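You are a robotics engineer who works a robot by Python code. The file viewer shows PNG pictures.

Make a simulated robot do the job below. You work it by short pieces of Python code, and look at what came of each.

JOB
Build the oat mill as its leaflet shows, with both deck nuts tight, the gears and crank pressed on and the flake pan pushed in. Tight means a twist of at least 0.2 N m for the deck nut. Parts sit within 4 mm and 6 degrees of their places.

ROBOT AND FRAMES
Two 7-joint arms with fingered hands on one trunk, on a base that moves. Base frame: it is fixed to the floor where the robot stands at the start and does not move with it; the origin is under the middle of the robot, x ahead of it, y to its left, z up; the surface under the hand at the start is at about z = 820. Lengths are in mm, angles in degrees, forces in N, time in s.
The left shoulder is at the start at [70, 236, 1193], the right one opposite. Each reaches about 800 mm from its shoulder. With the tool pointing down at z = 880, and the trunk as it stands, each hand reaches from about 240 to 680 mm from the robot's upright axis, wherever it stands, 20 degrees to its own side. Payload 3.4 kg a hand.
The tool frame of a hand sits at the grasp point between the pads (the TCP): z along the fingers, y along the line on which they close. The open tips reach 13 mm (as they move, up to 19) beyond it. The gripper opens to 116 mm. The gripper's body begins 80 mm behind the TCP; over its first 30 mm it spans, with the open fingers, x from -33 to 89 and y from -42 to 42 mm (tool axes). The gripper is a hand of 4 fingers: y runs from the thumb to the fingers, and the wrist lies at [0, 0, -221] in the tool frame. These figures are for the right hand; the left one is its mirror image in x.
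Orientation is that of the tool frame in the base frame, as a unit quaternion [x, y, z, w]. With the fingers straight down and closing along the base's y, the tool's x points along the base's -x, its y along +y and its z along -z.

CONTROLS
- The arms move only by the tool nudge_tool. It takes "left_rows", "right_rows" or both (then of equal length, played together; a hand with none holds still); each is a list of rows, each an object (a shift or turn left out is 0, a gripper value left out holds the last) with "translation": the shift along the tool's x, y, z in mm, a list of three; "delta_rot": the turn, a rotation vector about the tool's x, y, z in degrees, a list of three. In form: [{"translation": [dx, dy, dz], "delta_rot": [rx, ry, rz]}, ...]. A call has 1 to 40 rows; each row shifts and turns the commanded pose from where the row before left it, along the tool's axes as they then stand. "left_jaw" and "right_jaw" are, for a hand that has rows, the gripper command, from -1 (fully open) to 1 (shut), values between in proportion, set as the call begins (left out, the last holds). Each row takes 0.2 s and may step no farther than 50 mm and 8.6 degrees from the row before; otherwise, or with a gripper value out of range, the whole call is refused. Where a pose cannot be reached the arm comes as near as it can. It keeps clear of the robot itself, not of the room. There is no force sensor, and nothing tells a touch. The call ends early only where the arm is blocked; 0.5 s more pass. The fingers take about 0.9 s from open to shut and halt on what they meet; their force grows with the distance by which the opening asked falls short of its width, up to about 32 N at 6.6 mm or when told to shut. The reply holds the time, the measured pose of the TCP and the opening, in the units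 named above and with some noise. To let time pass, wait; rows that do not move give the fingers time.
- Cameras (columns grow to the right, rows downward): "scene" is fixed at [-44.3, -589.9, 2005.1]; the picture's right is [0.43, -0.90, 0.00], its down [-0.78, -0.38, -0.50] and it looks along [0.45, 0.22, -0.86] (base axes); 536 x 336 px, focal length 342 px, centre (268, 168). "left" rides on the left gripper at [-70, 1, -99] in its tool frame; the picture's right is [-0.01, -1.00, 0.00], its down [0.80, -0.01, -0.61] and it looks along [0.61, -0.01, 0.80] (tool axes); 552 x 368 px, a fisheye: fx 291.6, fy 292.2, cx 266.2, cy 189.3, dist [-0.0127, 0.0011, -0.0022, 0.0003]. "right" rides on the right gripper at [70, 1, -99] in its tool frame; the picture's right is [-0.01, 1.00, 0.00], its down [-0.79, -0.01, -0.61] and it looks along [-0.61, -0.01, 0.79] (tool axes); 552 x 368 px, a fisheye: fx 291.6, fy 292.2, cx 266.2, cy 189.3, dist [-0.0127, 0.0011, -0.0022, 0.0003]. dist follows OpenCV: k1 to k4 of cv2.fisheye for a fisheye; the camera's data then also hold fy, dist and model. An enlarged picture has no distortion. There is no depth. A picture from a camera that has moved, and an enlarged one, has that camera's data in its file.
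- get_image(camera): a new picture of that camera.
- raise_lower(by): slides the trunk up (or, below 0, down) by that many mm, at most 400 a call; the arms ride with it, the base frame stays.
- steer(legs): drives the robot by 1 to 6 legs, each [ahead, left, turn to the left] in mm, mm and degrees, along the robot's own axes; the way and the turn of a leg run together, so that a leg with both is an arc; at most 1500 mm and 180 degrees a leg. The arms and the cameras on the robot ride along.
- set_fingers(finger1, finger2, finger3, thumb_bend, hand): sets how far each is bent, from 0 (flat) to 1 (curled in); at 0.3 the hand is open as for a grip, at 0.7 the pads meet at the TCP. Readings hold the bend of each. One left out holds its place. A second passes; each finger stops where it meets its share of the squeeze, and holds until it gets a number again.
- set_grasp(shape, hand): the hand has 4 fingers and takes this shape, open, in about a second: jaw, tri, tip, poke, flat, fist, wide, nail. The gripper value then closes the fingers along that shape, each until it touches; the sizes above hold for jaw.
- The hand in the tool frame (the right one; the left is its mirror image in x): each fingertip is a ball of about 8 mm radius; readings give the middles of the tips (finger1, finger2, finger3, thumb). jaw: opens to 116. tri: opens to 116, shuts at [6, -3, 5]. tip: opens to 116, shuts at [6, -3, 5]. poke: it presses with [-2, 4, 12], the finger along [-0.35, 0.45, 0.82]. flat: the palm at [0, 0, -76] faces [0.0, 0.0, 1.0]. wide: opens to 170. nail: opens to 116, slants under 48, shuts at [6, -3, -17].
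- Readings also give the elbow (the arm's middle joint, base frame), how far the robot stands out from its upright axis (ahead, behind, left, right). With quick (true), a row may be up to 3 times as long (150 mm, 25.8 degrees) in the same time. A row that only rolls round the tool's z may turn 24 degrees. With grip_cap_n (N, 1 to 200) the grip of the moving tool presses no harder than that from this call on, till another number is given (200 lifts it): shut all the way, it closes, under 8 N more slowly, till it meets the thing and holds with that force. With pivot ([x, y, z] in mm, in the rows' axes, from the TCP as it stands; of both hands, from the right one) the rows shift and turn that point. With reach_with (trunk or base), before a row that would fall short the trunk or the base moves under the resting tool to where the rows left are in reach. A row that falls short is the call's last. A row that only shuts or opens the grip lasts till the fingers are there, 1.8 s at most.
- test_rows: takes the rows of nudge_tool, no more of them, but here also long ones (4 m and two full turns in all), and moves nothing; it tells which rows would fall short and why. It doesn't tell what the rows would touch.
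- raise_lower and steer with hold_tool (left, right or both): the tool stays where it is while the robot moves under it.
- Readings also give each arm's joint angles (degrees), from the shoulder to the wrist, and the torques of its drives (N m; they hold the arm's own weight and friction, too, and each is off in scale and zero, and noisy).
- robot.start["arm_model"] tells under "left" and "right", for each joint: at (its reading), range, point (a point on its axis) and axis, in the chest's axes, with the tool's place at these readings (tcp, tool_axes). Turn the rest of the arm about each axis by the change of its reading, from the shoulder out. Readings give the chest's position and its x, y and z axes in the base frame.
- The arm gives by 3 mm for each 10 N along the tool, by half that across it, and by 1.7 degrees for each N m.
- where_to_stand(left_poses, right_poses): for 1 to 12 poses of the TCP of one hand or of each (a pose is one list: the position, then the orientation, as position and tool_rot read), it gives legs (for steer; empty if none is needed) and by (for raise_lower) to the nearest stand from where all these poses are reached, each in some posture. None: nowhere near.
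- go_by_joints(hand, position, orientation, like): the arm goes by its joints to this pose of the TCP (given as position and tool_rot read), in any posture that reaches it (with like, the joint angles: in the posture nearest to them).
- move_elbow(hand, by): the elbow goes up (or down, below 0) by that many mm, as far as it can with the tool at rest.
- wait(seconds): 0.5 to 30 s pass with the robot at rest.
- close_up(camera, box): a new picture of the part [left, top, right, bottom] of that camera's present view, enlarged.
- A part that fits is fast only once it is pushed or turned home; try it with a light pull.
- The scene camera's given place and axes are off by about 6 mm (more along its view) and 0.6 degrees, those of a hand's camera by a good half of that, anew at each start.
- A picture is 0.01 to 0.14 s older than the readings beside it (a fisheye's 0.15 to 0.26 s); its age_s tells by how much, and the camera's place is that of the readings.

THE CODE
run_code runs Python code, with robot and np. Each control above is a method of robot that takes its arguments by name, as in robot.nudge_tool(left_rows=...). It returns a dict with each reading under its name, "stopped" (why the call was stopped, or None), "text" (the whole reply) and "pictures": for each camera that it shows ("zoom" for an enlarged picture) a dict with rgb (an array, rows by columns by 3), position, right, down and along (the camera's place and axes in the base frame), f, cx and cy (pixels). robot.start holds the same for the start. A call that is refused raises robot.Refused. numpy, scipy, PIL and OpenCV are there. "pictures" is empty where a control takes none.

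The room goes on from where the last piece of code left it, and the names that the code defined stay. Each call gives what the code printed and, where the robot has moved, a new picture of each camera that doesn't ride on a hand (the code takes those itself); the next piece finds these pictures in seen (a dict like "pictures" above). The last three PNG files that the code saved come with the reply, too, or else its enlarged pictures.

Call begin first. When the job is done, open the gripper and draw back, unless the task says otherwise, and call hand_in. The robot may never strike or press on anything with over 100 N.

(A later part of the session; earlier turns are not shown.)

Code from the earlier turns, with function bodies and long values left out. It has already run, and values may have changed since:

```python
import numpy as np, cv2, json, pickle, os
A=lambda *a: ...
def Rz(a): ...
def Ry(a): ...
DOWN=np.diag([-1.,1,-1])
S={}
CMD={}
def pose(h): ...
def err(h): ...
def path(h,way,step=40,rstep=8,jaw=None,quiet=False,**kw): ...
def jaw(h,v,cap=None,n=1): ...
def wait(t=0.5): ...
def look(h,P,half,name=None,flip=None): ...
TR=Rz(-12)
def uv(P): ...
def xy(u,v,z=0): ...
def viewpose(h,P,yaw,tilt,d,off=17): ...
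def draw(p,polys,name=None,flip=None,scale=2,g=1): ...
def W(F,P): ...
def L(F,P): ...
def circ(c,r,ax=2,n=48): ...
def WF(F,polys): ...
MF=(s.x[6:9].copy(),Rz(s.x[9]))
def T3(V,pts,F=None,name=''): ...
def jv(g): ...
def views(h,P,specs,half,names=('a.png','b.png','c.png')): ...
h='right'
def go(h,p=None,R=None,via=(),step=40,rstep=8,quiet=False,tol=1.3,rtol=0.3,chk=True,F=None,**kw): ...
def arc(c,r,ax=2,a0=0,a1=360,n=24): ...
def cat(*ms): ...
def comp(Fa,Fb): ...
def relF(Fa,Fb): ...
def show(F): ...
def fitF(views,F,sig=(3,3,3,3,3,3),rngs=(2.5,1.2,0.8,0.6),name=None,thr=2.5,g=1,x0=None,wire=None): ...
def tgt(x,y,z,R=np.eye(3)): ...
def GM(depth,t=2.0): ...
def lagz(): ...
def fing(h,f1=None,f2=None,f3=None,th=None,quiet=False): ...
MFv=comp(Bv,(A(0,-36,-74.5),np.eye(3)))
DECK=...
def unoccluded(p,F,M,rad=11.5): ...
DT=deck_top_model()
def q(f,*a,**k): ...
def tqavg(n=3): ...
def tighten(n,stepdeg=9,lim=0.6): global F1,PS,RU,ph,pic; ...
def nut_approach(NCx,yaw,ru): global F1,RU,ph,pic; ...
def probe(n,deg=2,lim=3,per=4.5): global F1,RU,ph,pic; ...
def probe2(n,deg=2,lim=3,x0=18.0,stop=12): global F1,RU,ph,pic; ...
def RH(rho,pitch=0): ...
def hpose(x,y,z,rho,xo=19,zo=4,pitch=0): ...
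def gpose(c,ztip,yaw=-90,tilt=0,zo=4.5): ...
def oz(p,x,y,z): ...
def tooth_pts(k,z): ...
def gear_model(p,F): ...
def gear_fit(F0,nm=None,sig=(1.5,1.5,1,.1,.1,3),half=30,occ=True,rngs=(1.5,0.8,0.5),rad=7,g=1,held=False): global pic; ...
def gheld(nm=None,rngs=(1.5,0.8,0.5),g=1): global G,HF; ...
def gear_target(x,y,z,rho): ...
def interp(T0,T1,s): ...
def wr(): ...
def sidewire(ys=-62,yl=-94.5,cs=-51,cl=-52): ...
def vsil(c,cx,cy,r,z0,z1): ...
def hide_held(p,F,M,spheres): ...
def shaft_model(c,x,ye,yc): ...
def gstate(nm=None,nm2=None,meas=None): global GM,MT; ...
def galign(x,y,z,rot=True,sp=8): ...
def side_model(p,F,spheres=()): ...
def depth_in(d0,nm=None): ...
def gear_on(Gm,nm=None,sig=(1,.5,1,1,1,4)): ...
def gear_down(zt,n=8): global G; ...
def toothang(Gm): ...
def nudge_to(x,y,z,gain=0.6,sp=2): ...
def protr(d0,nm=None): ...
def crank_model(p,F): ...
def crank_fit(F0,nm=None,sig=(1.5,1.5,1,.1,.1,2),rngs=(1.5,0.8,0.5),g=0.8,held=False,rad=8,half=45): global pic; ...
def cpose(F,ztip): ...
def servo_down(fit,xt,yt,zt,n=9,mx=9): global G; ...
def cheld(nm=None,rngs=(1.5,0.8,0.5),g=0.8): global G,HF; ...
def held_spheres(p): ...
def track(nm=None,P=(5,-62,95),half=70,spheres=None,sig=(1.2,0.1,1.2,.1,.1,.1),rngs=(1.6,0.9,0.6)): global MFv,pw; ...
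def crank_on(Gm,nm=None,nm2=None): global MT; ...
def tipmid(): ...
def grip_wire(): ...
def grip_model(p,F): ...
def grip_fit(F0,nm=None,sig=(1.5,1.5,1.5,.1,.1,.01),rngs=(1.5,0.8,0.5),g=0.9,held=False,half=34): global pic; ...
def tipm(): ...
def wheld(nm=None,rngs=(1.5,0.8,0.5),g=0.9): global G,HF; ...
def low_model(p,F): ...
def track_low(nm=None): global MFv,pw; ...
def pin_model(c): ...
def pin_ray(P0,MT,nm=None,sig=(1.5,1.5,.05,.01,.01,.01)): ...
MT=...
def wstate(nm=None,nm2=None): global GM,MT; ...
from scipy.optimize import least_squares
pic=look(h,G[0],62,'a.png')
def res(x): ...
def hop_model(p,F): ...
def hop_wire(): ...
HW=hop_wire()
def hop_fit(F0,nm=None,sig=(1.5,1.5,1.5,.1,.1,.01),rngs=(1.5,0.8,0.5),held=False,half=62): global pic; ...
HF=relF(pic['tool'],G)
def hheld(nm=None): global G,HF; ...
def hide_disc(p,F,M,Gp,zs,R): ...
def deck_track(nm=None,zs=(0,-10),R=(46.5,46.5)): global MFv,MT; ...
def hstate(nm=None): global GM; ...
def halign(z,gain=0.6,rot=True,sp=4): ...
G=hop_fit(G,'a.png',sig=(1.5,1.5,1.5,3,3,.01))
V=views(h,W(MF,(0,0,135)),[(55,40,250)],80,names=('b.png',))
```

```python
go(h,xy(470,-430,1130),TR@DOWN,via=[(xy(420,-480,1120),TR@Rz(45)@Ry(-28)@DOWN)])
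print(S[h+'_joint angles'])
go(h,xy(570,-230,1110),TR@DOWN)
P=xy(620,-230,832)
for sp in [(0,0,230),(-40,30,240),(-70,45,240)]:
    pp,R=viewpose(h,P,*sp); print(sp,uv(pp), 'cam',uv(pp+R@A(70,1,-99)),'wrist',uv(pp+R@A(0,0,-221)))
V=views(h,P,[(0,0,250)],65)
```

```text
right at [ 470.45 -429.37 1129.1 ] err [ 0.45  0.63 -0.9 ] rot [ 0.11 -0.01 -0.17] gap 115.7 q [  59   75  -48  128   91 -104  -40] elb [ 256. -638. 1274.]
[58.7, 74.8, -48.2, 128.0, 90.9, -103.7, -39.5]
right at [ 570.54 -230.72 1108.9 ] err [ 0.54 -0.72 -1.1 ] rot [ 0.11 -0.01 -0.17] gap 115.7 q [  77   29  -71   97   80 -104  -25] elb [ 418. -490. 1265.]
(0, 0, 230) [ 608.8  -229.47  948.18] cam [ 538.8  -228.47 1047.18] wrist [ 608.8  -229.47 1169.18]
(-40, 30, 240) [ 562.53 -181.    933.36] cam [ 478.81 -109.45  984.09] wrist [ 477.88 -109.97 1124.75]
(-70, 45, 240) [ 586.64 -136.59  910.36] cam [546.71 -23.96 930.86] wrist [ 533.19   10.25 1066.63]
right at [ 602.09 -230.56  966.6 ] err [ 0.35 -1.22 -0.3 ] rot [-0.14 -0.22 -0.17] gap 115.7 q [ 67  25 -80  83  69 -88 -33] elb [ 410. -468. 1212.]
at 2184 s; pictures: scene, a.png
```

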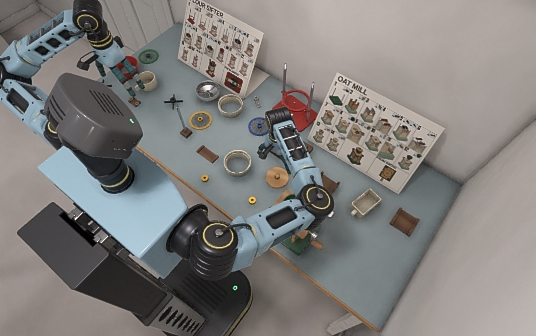

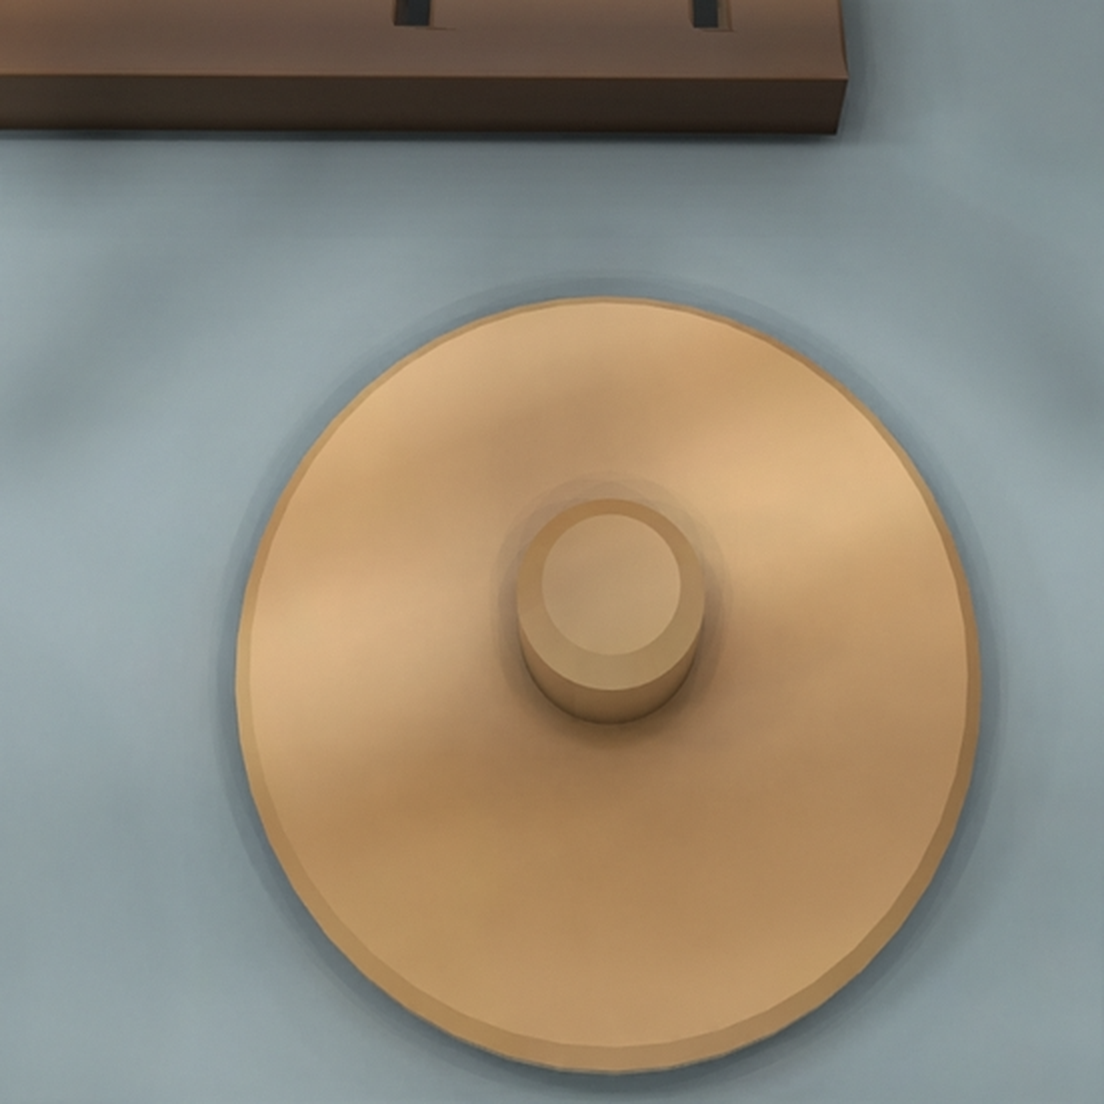

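```python
V0=V[0]; print(uv(oz(V0,608,685,830)))
P=oz(V0,608,685,830)
V=[V0]+views(h,P+A(0,0,5),[(-35,30,240),(-45,45,240)],55,names=('b.png','c.png'))
```

```text
[ 596.21 -236.2   830.  ]
right at [ 534.93 -192.08  933.6 ] err [ 0.24  0.31 -2.76] rot [0.12 0.03 0.2 ] gap 115.7 q [  59   16  -93  101   33 -100   31] elb [ 404. -429. 1171.]
right at [ 526.56 -165.23  912.3 ] err [ 0.06  0.41 -1.06] rot [-0.14 -0.18 -0.04] gap 115.7 q [  55   -1 -100   83   23 -110   43] elb [ 390. -350. 1147.]
at 2191 s; pictures: scene, b.png, c.png
```

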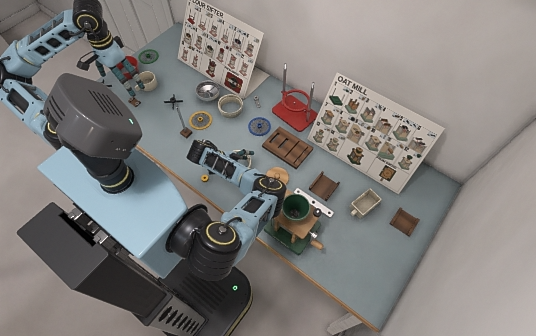

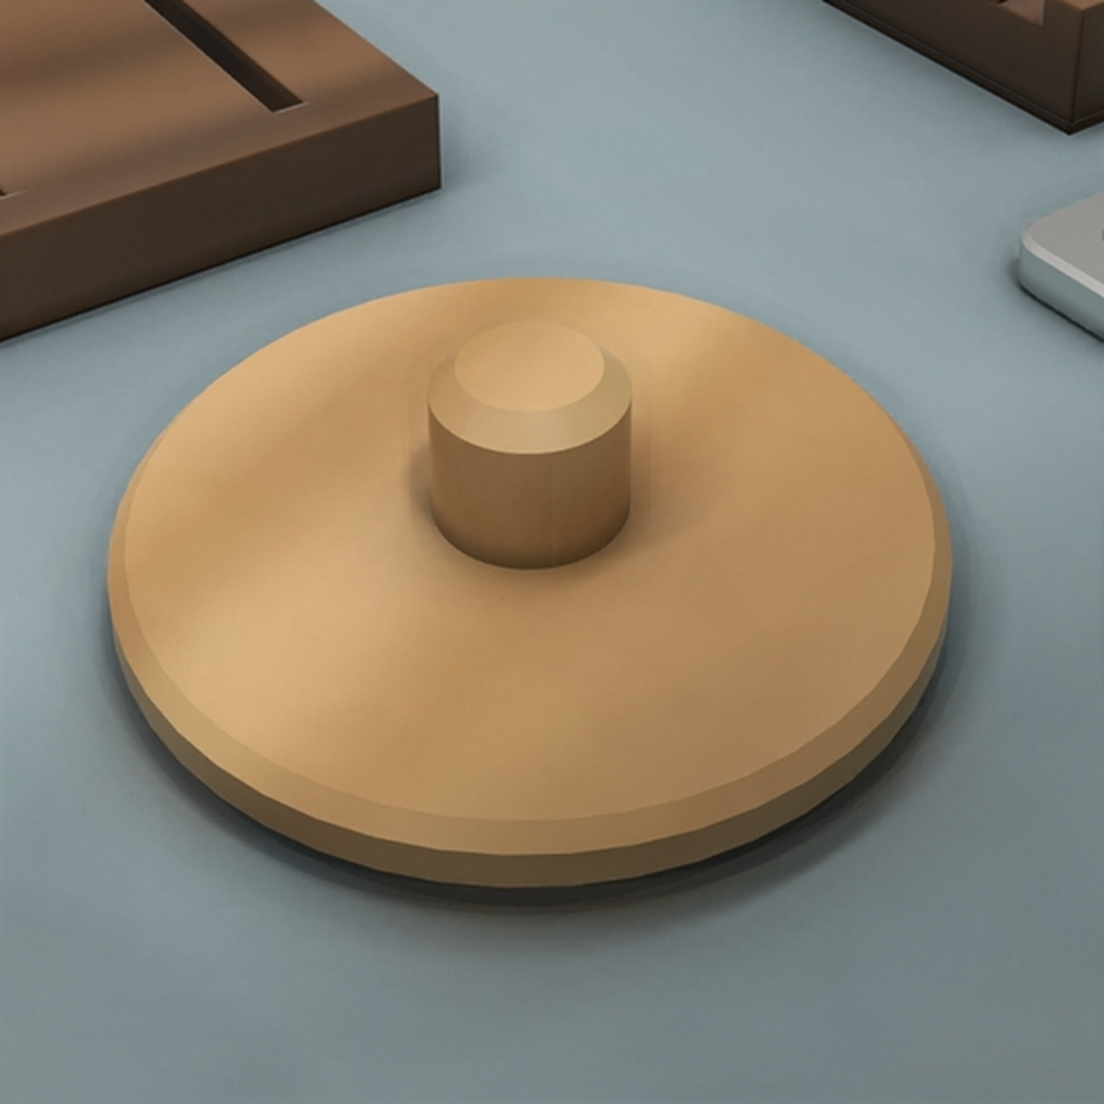

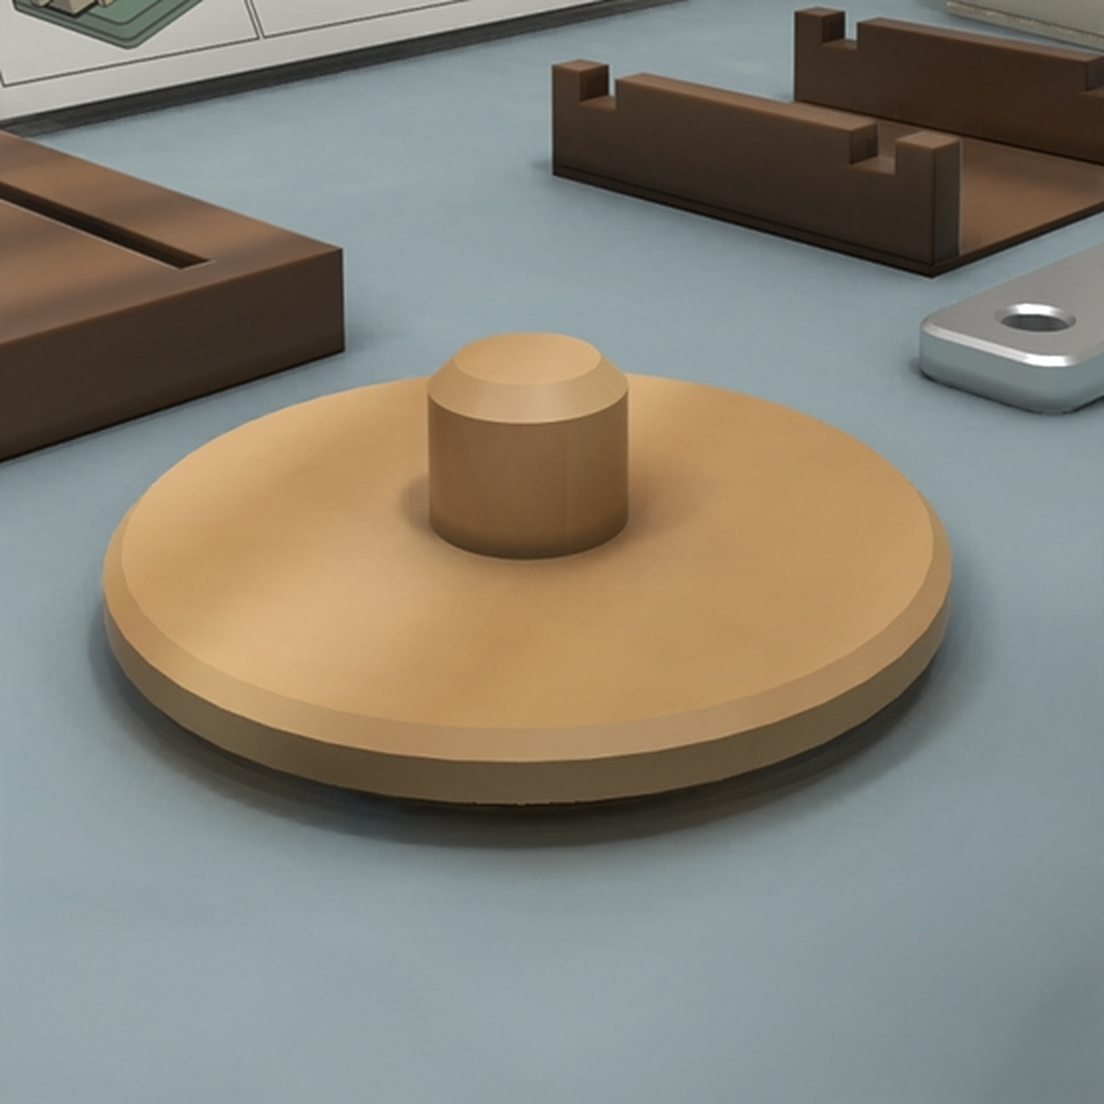

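```python
K=T3(V,{0:(611,584),1:(530,365),2:(528,358)},name='knob top')
def circfit(D,x0):
    def res(x):
        return [np.hypot(*(uv(oz(V[i],a,b,x[2]))[:2]-x[:2]))-x[3] for i,l in D.items() for a,b in l]
    s=least_squares(res,x0); print(s.x.round(2),np.abs(s.fun).max().round(2)); return s.x
c1=circfit({0:[(250,665),(967,680),(608,303),(608,1045)],1:[(125,545),(935,545),(530,821)],2:[(122,545),(933,545),(528,730)]},[596,-236,830,43])
c2=circfit({0:[(236,680),(981,680),(608,1073)],1:[(108,570),(952,560),(530,855)],2:[(103,575),(951,570),(528,762)]},[596,-236,830,45])
c3=circfit({0:[(517,595),(705,595),(611,690),(611,499)],1:[(428,395),(632,392),(530,454)],2:[(427,393),(629,390),(528,423)]},[596,-236,845,11])
def zat(i,a,b,r,c):
    f=lambda z:np.hypot(*(uv(oz(V[i],a,b,z[0]))[:2]-c[:2]))-r
    return least_squares(f,[828]).x[0]
print('disc underside',zat(1,530,887,c2[3],c2),zat(2,528,803,c2[3],c2),'knob foot',zat(1,530,569,c3[3],c3),zat(2,528,559,c3[3],c3))
print('plug r',np.hypot(*(uv(oz(V[2],528,806,820))[:2]-c2[:2])))
```

```text
knob top [ 601.99 -236.6   848.97] res [0.39 0.18 0.27]
[ 602.19 -236.62  830.86   43.99] 0.37
[ 601.74 -236.45  829.15   45.81] 0.23
[ 602.05 -236.62  846.04   11.05] 0.4
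disc underside 825.0816213825748 825.3010022905285 knob foot 830.8872704428704 831.1780056552707
plug r 37.669006978111625
at 2191 s; pictures: none, as the robot has not moved
```

```python
LW=[circ((0,0,18),8),circ((0,0,15),11),circ((0,0,0),11),circ((0,0,0),44),circ((0,0,-1.9),45.9)]
def lid_model(p,F):
    c=L(F,p['position']); a=np.degrees(np.arctan2(c[1],c[0]))
    return cat(arc((0,0,18),8.05,2,a-100,a+100,16),arc((0,0,15),11,2,a-90,a+90,20),arc((0,0,0),11,2,a-70,a+70,14),arc((0,0,0),44,2,a-80,a+80,40),arc((0,0,0),44.1,2,a+150,a+210,14))
def lid_fit(F0,nm=None,sig=(1.5,1.5,1.5,.1,.1,.01),rngs=(1.2,0.7,0.5),held=False,half=62):
    global pic
    pic=p=look(h,F0[0],half)
    if held: F0=comp(p['tool'],HF)
    return fitF([(p,unoccluded(p,F0,lid_model(p,F0),rad=9))],F0,sig=sig,rngs=rngs,name=nm,wire=LW,thr=1.0,g=1)
G=(xy(602,-236.6,831),TR.copy())
go(h,xy(610,-232,925),TR@DOWN,via=[(xy(560,-200,950),TR@Rz(-22)@Ry(-22)@DOWN)])
jaw(h,jv(44))
go(h,*gpose(G[0],45,yaw=0))
G=lid_fit(G,'a.png'); print(uv(G[0]),L(pic['tool'],G[0]))
```

```text
right at [ 610.53 -230.81  925.5 ] err [0.53 1.19 0.5 ] rot [-0.02 -0.23 -0.17] gap 115.7 q [ 66  22 -84  76  68 -81 -36] elb [ 409. -457. 1204.]
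right gap 43.8 tips [[19.3, 29.1, 3.6], [-19.2, 28.3, 3.7], [-19.0, -29.2, 4.0], [19.5, -30.4, 4.8]]
right at [ 621.83 -236.38  880.4 ] err [ 0.83  0.22 -0.1 ] rot [-0.11  0.01 -0.17] gap 44.2 q [ 62  19 -85  66  67 -76 -41] elb [ 408. -438. 1186.]
fit [ 0.35  0.9   0.68  0.   -0.14  0.  ] sd [0.04 0.04 0.14 0.09 0.08 0.01] inl 101 / 104
[ 602.35 -235.7   831.68] [19.73  0.36 49.03]
at 2199 s; pictures: scene, a.png
```

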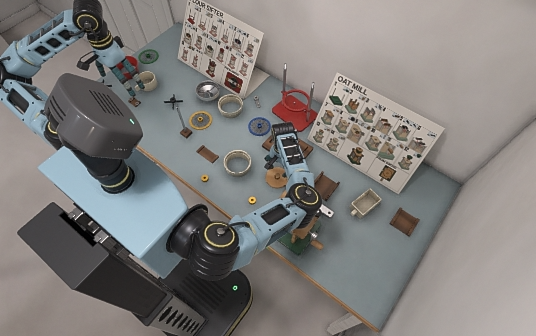

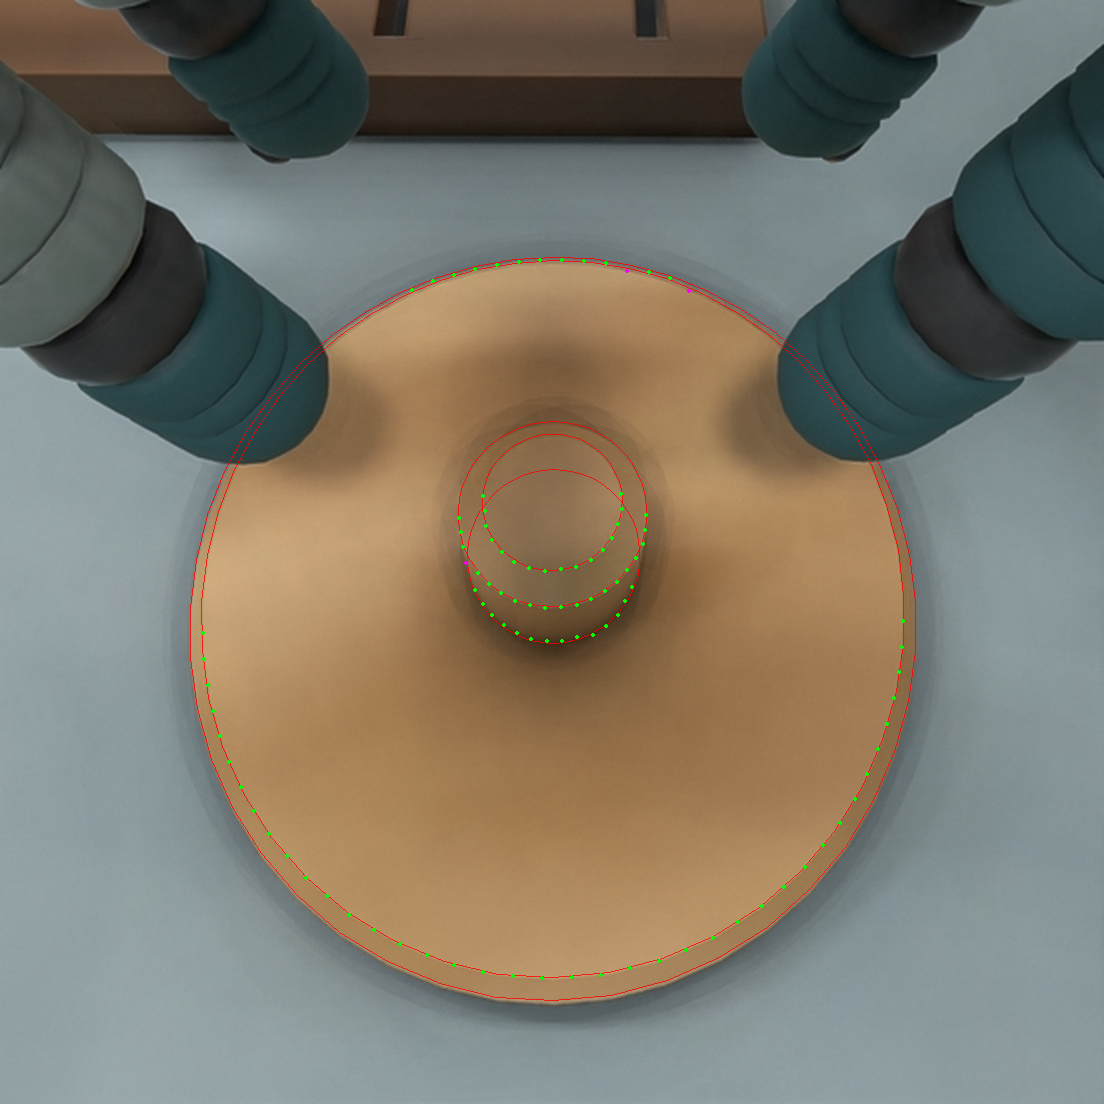

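```python
for i in range(10):
    t=L(pic['tool'],G[0]); print('in tool',t,'err',err(h)[0])
    if (t[2]<16.2 and abs(t[0]-19)<0.7) or lagz()>3.8: break
    e=t-A(19,0,15.6); e[2]=np.clip(e[2]*0.75,0,12); e[:2]*=0.55
    path(h,[(CMD[h][0]+pic['tool'][1]@e,None)],step=4,quiet=True)
    G=q(lid_fit,G,'a.png')
print(S['right_fingertips'])
```

```text
in tool [19.73  0.36 49.03] err [ 0.86  0.04 -0.1 ]
in tool [19.79  0.78 38.77] err [ 1.61 -1.02  0.4 ]
in tool [20.05 -0.59 27.7 ] err [ 1.17  1.6  -0.1 ]
in tool [19.18 -0.56 19.58] err [1.51 0.92 2.38]
in tool [20.99  0.15 13.74] err [ 2.48 -0.1   2.16]
in tool [20.24  0.14 10.68] err [1.14 0.2  0.96]
in tool [19.58  0.21 11.73] err [1.69 0.08 0.96]
[[18.9, 30.5, 4.6], [-19.2, 30.3, 3.2], [-18.8, -30.0, 4.9], [19.5, -30.4, 4.8]]
at 2204 s; pictures: scene, a.png
```

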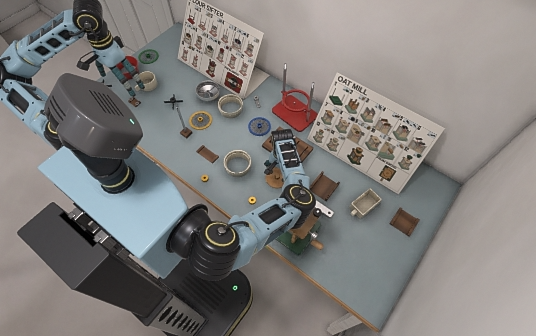

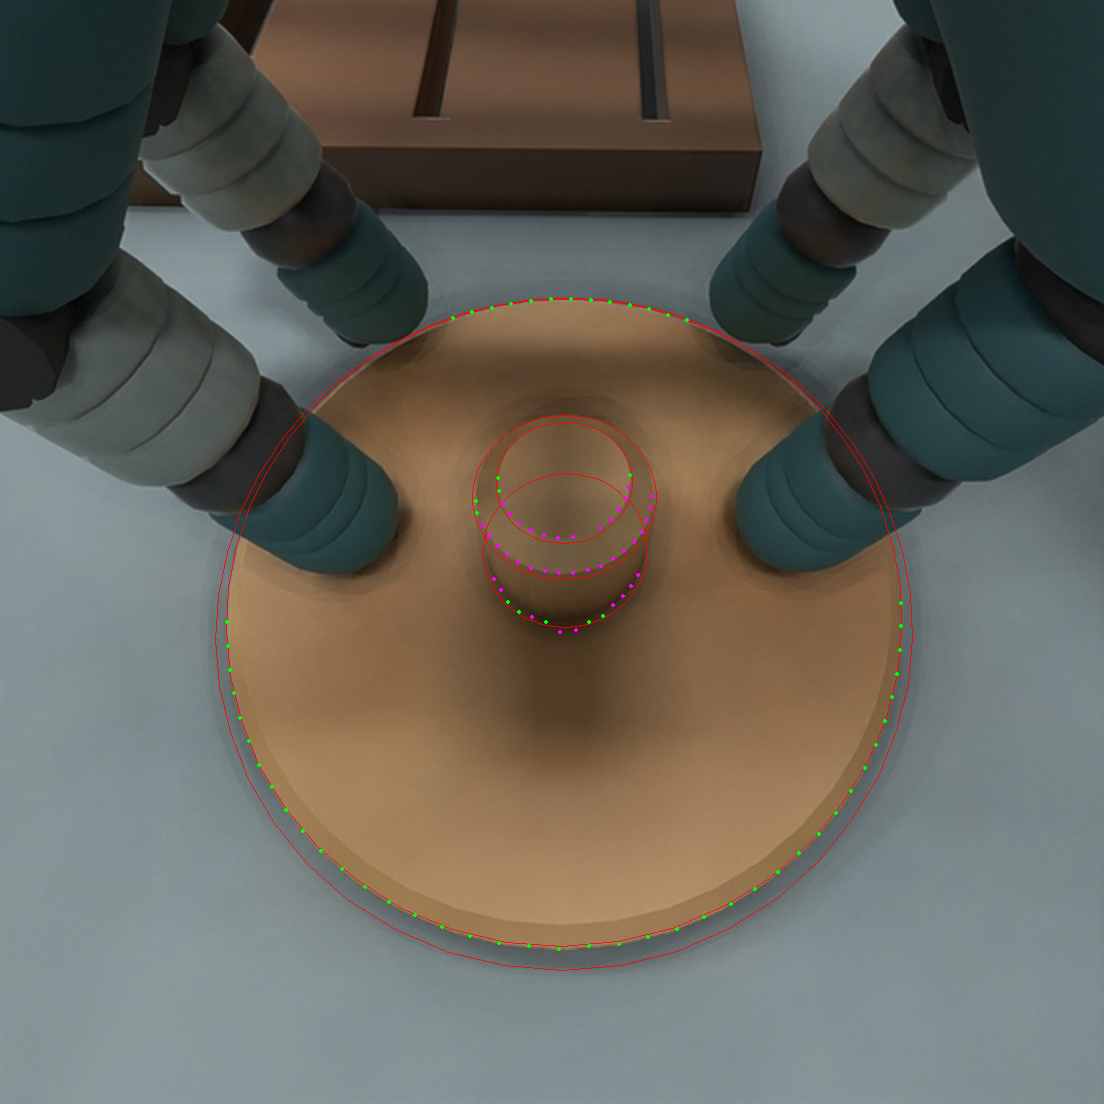

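```python
def lid_model(p,F):
    c=L(F,p['position']); a=np.degrees(np.arctan2(c[1],c[0]))
    return cat(arc((0,0,18),8.05,2,a-100,a+100,16),arc((0,0,15),11,2,a-90,a+90,20),arc((0,0,-1.9),45.95,2,a+35,a+85,16),arc((0,0,-1.9),45.95,2,a-85,a-35,16),arc((0,0,-5.5),45.95,2,a-20,a+20,10),arc((0,0,0),44.1,2,a+150,a+210,14))
G=(xy(602.3,-235.9,831.5),TR.copy())
for i in range(2):
    G=lid_fit(G,'a.png'); print(uv(G[0]),L(pic['tool'],G[0]))
```

```text
fit [ 0.2   0.38 -0.62 -0.01 -0.01 -0.  ] sd [0.04 0.04 0.09 0.08 0.08 0.01] inl 92 / 92
[ 602.5  -235.52  830.88] [17.46  0.27 14.57]
fit [-0.01  0.01  0.03 -0.01 -0.02  0.  ] sd [0.04 0.04 0.09 0.08 0.08 0.01] inl 92 / 92
[ 602.49 -235.51  830.91] [17.47  0.28 14.54]
at 2204 s; pictures: a.png
```

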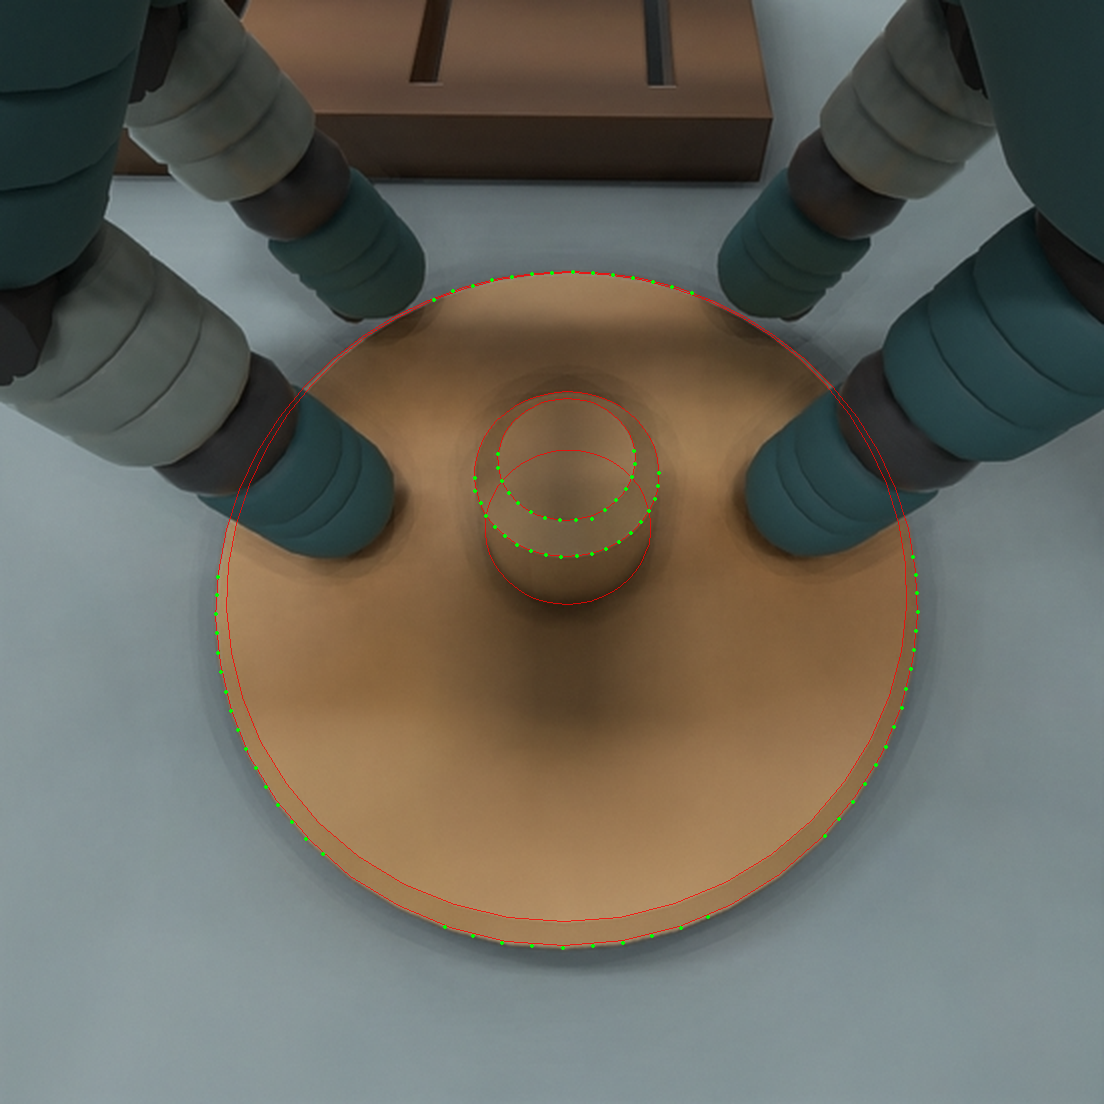

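```python
for i in range(6):
    t=L(pic['tool'],G[0]); print('in tool',t,'err',err(h)[0])
    if abs(t[2]-15.8)<0.9 and abs(t[0]-19)<0.5: break
    e=(t-A(19,0,15.8))*0.7
    path(h,[(CMD[h][0]+pic['tool'][1]@e,None)],step=3,quiet=True)
    G=q(lid_fit,G)
jaw(h,jv(28)); G=q(lid_fit,G); t=L(pic['tool'],G[0]); print(t)
if abs(t[0]-19)<0.9:
    jaw(h,1,cap=12); wait(0.5)
    G=lid_fit(G,'a.png',sig=(1.5,1.5,1.5,2,2,.01)); HF=relF(pic['tool'],G); print(show(HF),S['right_fingertips'])
```

```text
in tool [17.47  0.28 14.54] err [1.69 0.08 0.96]
in tool [17.63  0.2  14.83] err [ 1.3  -0.19  1.28]
in tool [18.93  0.37 16.04] err [2.13 0.76 0.7 ]
right gap 28.5 tips [[18.7, 23.0, 5.0], [-19.3, 21.4, 4.2], [-19.6, -21.8, 4.1], [19.4, -22.0, 4.8]]
[18.94  0.84 15.7 ]
right gap 14.8 tips [[19.5, 17.3, 5.7], [-19.3, 11.0, 4.5], [-18.6, -12.1, 4.4], [18.7, -18.3, 4.7]]
fit [-0.31 -0.53 -0.44 -0.04  0.28  0.  ] sd [0.04 0.04 0.15 0.17 0.2  0.01] inl 69 / 70
[19.22  0.22 16.14] [   0.38 -179.74    0.15] [[18.9, 16.7, 4.6], [-19.9, 6.4, 4.7], [-19.3, -7.1, 5.6], [18.7, -16.5, 5.4]]
at 2208 s; pictures: scene, a.png
```

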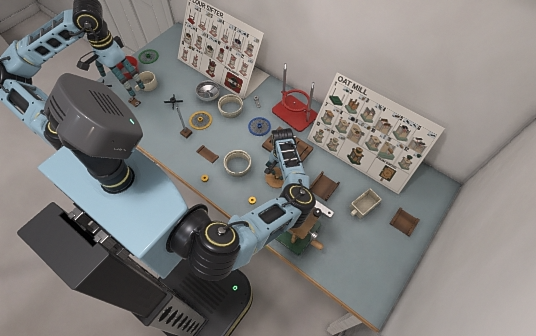

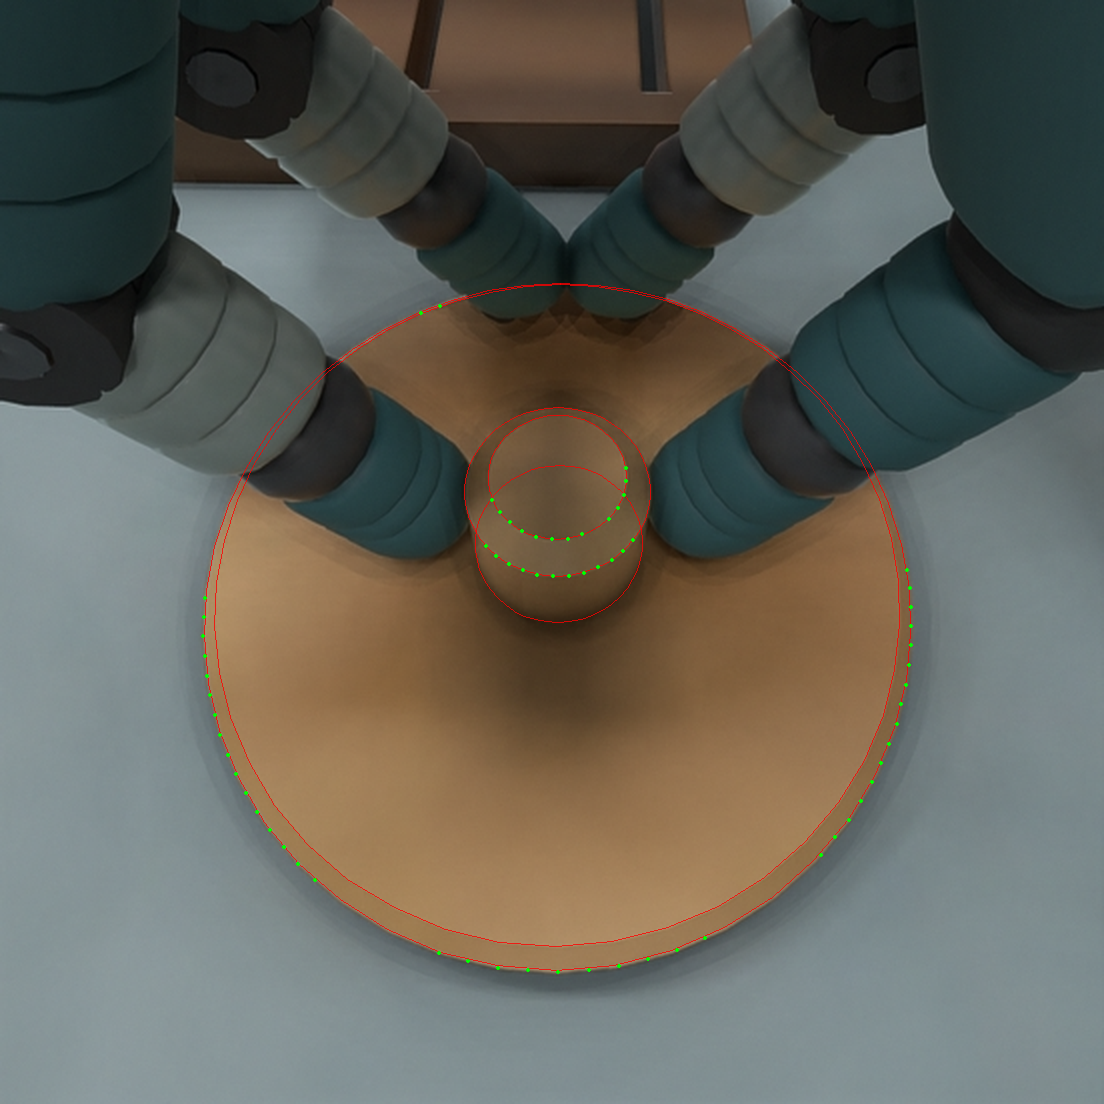

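```python
def lheld(nm=None):
    global G,HF
    G=q(lid_fit,comp(pose(h),HF),nm,(1.5,1.5,1.5,3,3,.01),(1.2,0.7,0.5),True)
    HF=relF(pic['tool'],G); ax=-HF[1][:,2]
    print('held',HF[0],'tilt',np.degrees(np.arcsin(ax[:2])).round(1),'world',uv(G[0]),'t',S['clock'])
fing(h,f2=0.55,f3=0.55); lheld()
path(h,[(CMD[h][0]+A(0,0,14),None)],step=4,quiet=True); lheld()
wait(3); lheld('a.png'); print(S['right_fingertips'])
```

```text
right bend [0.64, 0.67, 0.66, 0.64] tips [[18.9, 15.3, 5.1], [-19.0, 12.6, 3.8], [-18.3, -15.7, 4.2], [20.1, -16.2, 3.7]] gap 17.1
held [19.53  0.06 15.28] tilt [-0.2 -0.3] world [ 601.77 -237.1   832.16] t 2209.1
held [19.56  0.07 15.4 ] tilt [-0.  -0.3] world [ 601.72 -235.47  845.88] t 2210.3
held [19.55  0.06 15.36] tilt [-0.1 -0.2] world [ 601.76 -235.71  845.86] t 2213.3
[[18.9, 15.3, 5.1], [-19.0, 13.6, 4.6], [-18.3, -15.7, 4.2], [20.1, -16.2, 3.7]]
at 2213 s; pictures: scene, a.png
```

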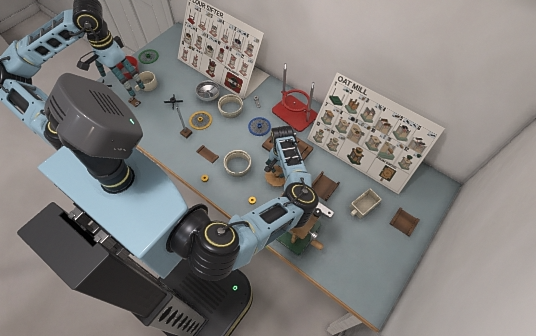

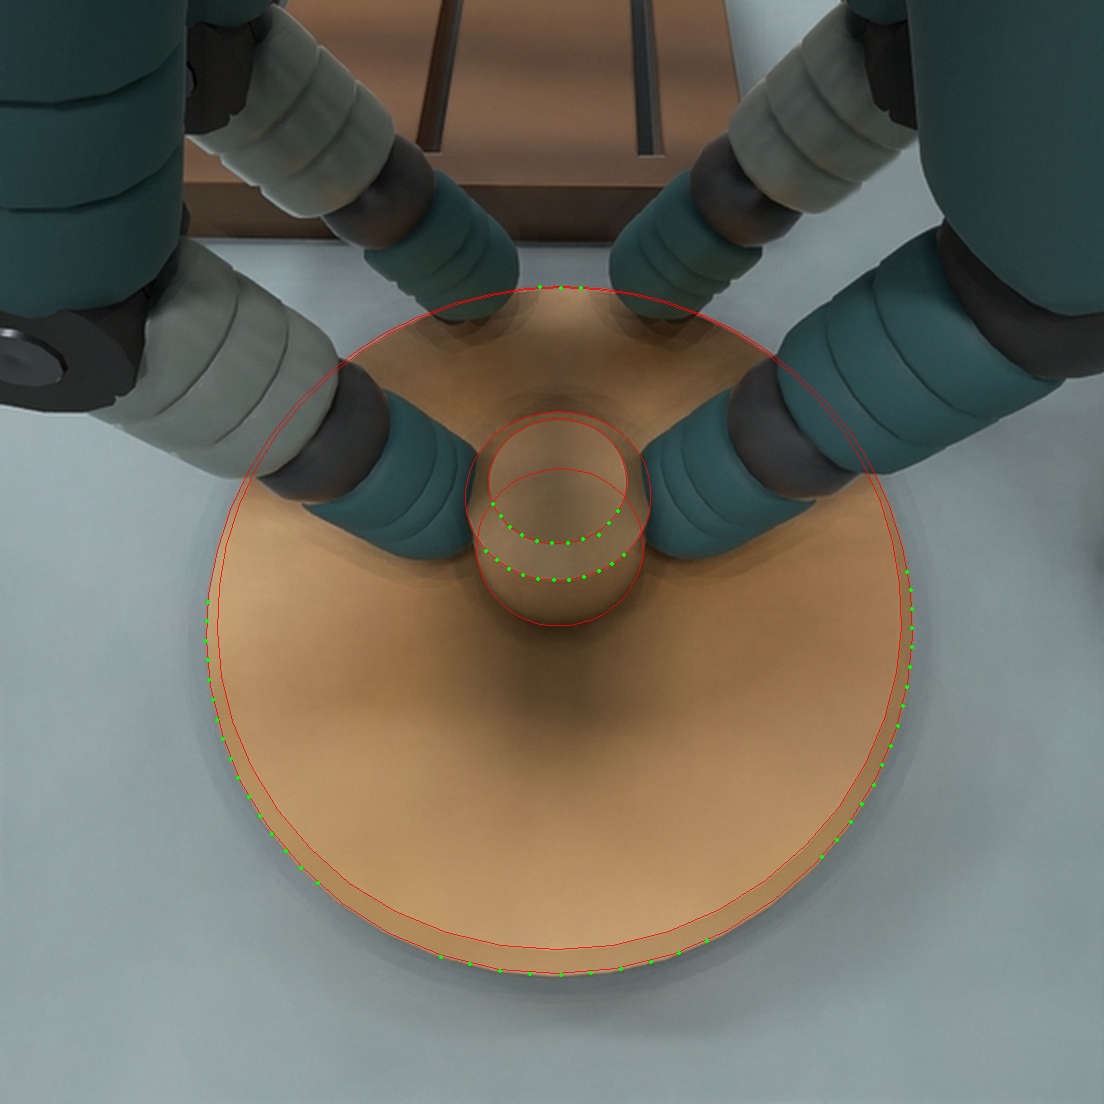

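```python
go(h,xy(610,-236,1110),TR@DOWN,step=22); lheld()
go(h,W(MF,[55,0,250]),MF[1]@DOWN,step=18); lheld()
deck_track('a.png',zs=(0,),R=(47.5,))
p=look(h,W(MF,(0,0,171)),70); F0=comp(MFv,(A(0,0,171.4),np.eye(3)))
M=hide_disc(p,F0,hop_model(p,F0),comp(p['tool'],HF),(0,-6),(47.5,47.5))
Hv=fitF([(p,M)],F0,sig=(1.5,1.5,.5,.1,.1,.01),rngs=(1.5,0.8,0.5),name='b.png',wire=HW,thr=1.5,g=0.8)
print('hopper in mill',L(MT,L(p['tool'],Hv[0])))
```

```text
right at [ 609.72 -235.68 1109.6 ] err [-0.28  0.32 -0.4 ] rot [ 0.16  0.44 -0.29] gap 17.1 q [  81   26  -75   86   82 -101  -32] elb [ 423. -481. 1279.]
held [19.55  0.09 15.56] tilt [ 0.1 -0.3] world [ 590.   -235.47 1094.48] t 2218.4
right at [ 524.41 -398.48 1100.8 ] err [0.58 1.15 0.61] rot [-0.24 -0.09  0.03] gap 17.2 q [ 74  64 -70 117  86 -98 -39] elb [ 307. -613. 1280.]
held [19.69  0.03 15.55] tilt [-0.  -0.3] world [ 504.97 -398.39 1085.07] t 2224.3
fit [-0.    0.77  0.05  0.    0.    0.02] sd [1.5  0.05 0.15 0.05 0.05 0.2 ] inl 29 / 42
fit [ 0.31 -0.83  0.26 -0.   -0.   -0.  ] sd [0.34 0.06 0.28 0.1  0.1  0.01] inl 22 / 48
hopper in mill [  0.31  -0.83 171.66]
at 2224 s; pictures: scene, a.png, b.png
```

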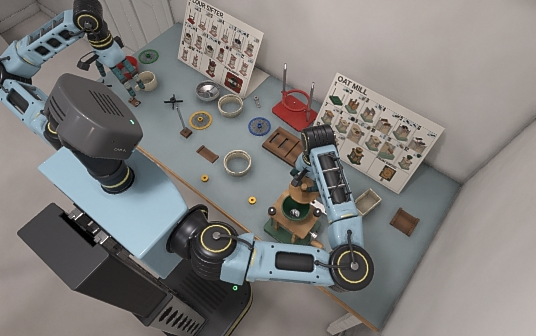

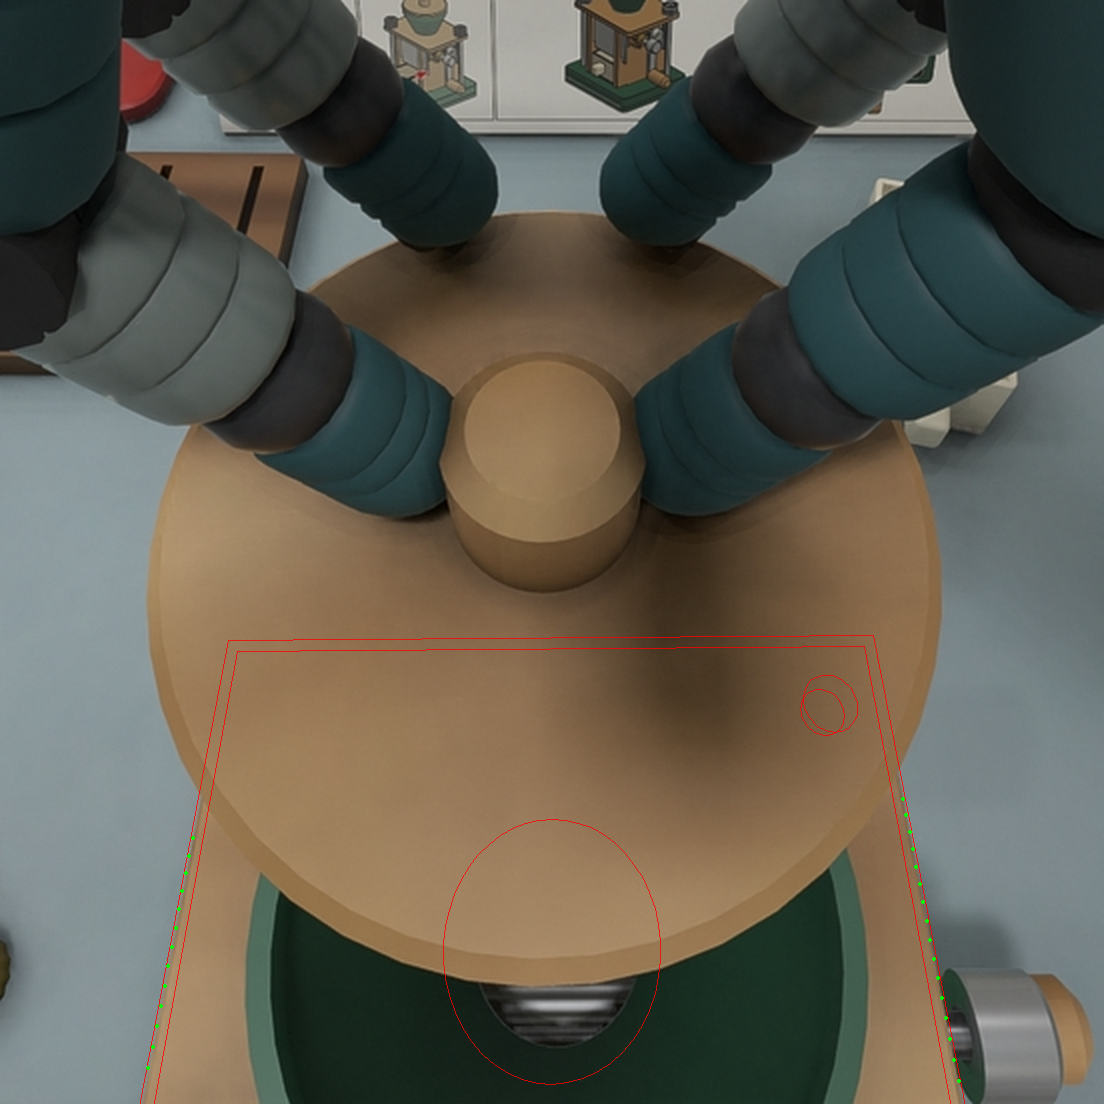

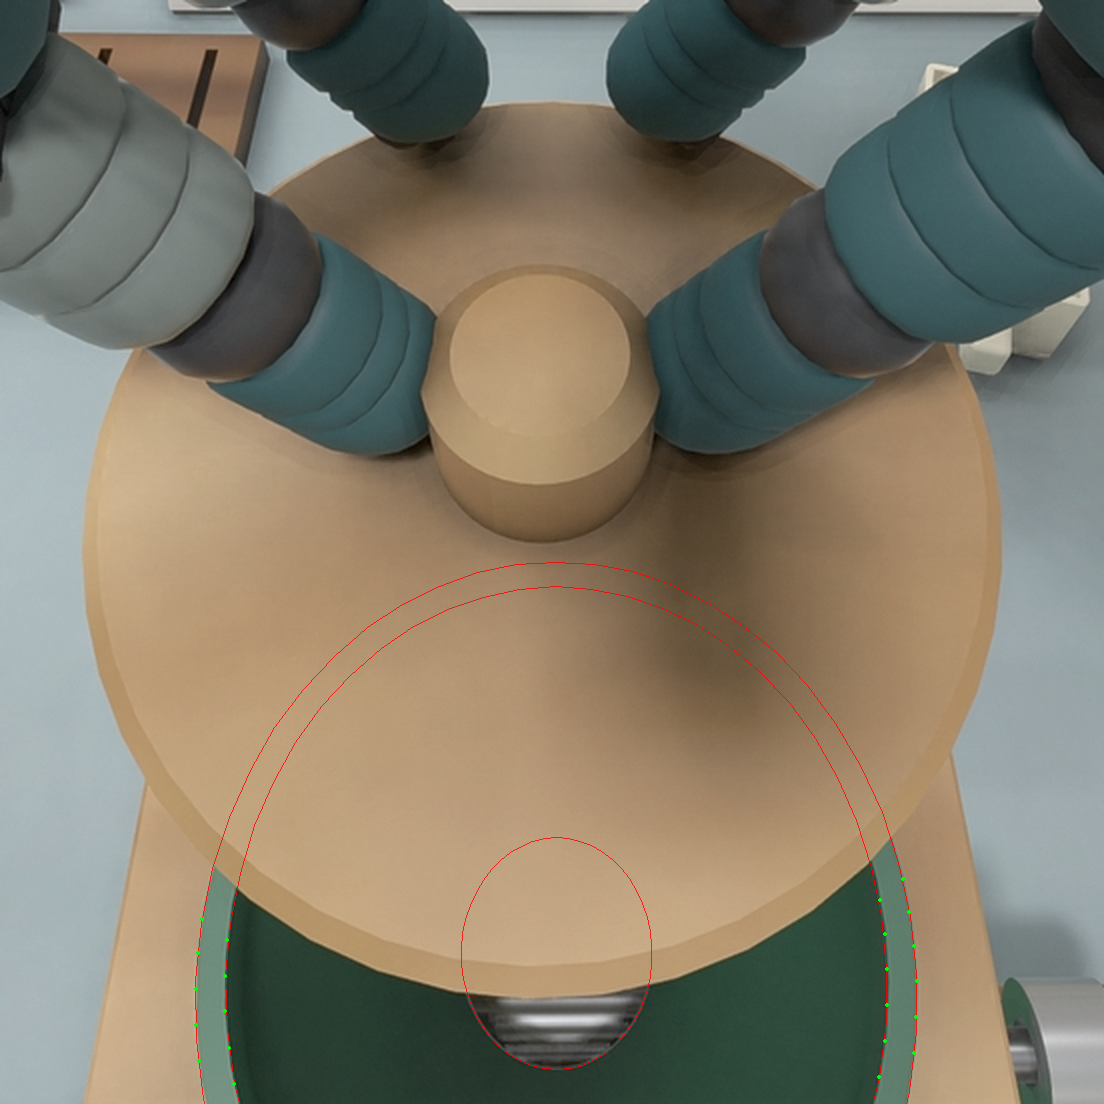

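```python
def deck_track(nm=None,zs=(0,-6),R=(47.5,47.5),P=(-15,0,118),half=105):
    global MT,MFv
    p=look(h,W(MF,P),half); F0=comp(MFv,(A(0,0,118),np.eye(3))); Gp=comp(p['tool'],HF)
    M=hide_disc(p,F0,unoccluded(p,F0,DT,rad=9),Gp,zs,R)
    M=hide_disc(p,F0,M,tgt(0,0,171),(0,-10),(46.5,46.5))
    M=hide_held(p,F0,M,[(W(MF,(-42,60,128)),17),(W(MF,(42,-60,128)),17)])
    Dv=fitF([(p,M)],F0,sig=(1.5,1.5,0.5,.05,.05,.5),rngs=(2,1.2,0.8,0.6),name=nm,wire=DECK)
    MFv=comp(Dv,(A(0,0,-118),np.eye(3))); MT=relF(p['tool'],MFv)
def lstate(nm=None):
    global GM
    q(lheld); deck_track(nm,half=115); GM=relF(MT,HF); ax=GM[1][:,2]
    print('lid at',GM[0].round(2),'lean',np.degrees(np.arcsin(ax[:2])).round(1),'held',HF[0],'err',err(h)[0]@MF[1])
go(h,W(MF,[19.8,-0.7,220]),MF[1]@DOWN,step=10); lstate('a.png')
```

```text
right at [ 488.14 -400.05 1070.1 ] err [-0.49  0.51 -0.09] rot [ 0.35  0.08 -0.09] gap 17.2 q [ 70  70 -72 125  84 -93 -37] elb [ 284. -628. 1279.]
fit [ 0.65 -0.94  0.57 -0.    0.   -0.11] sd [0.03 0.07 0.17 0.05 0.05 0.05] inl 56 / 58
lid at [  0.52  -0.27 204.7 ] lean [-0.1 -0.1] held [19.69  0.02 15.35] err [-0.49  0.51 -0.09]
at 2228 s; pictures: scene, a.png
```

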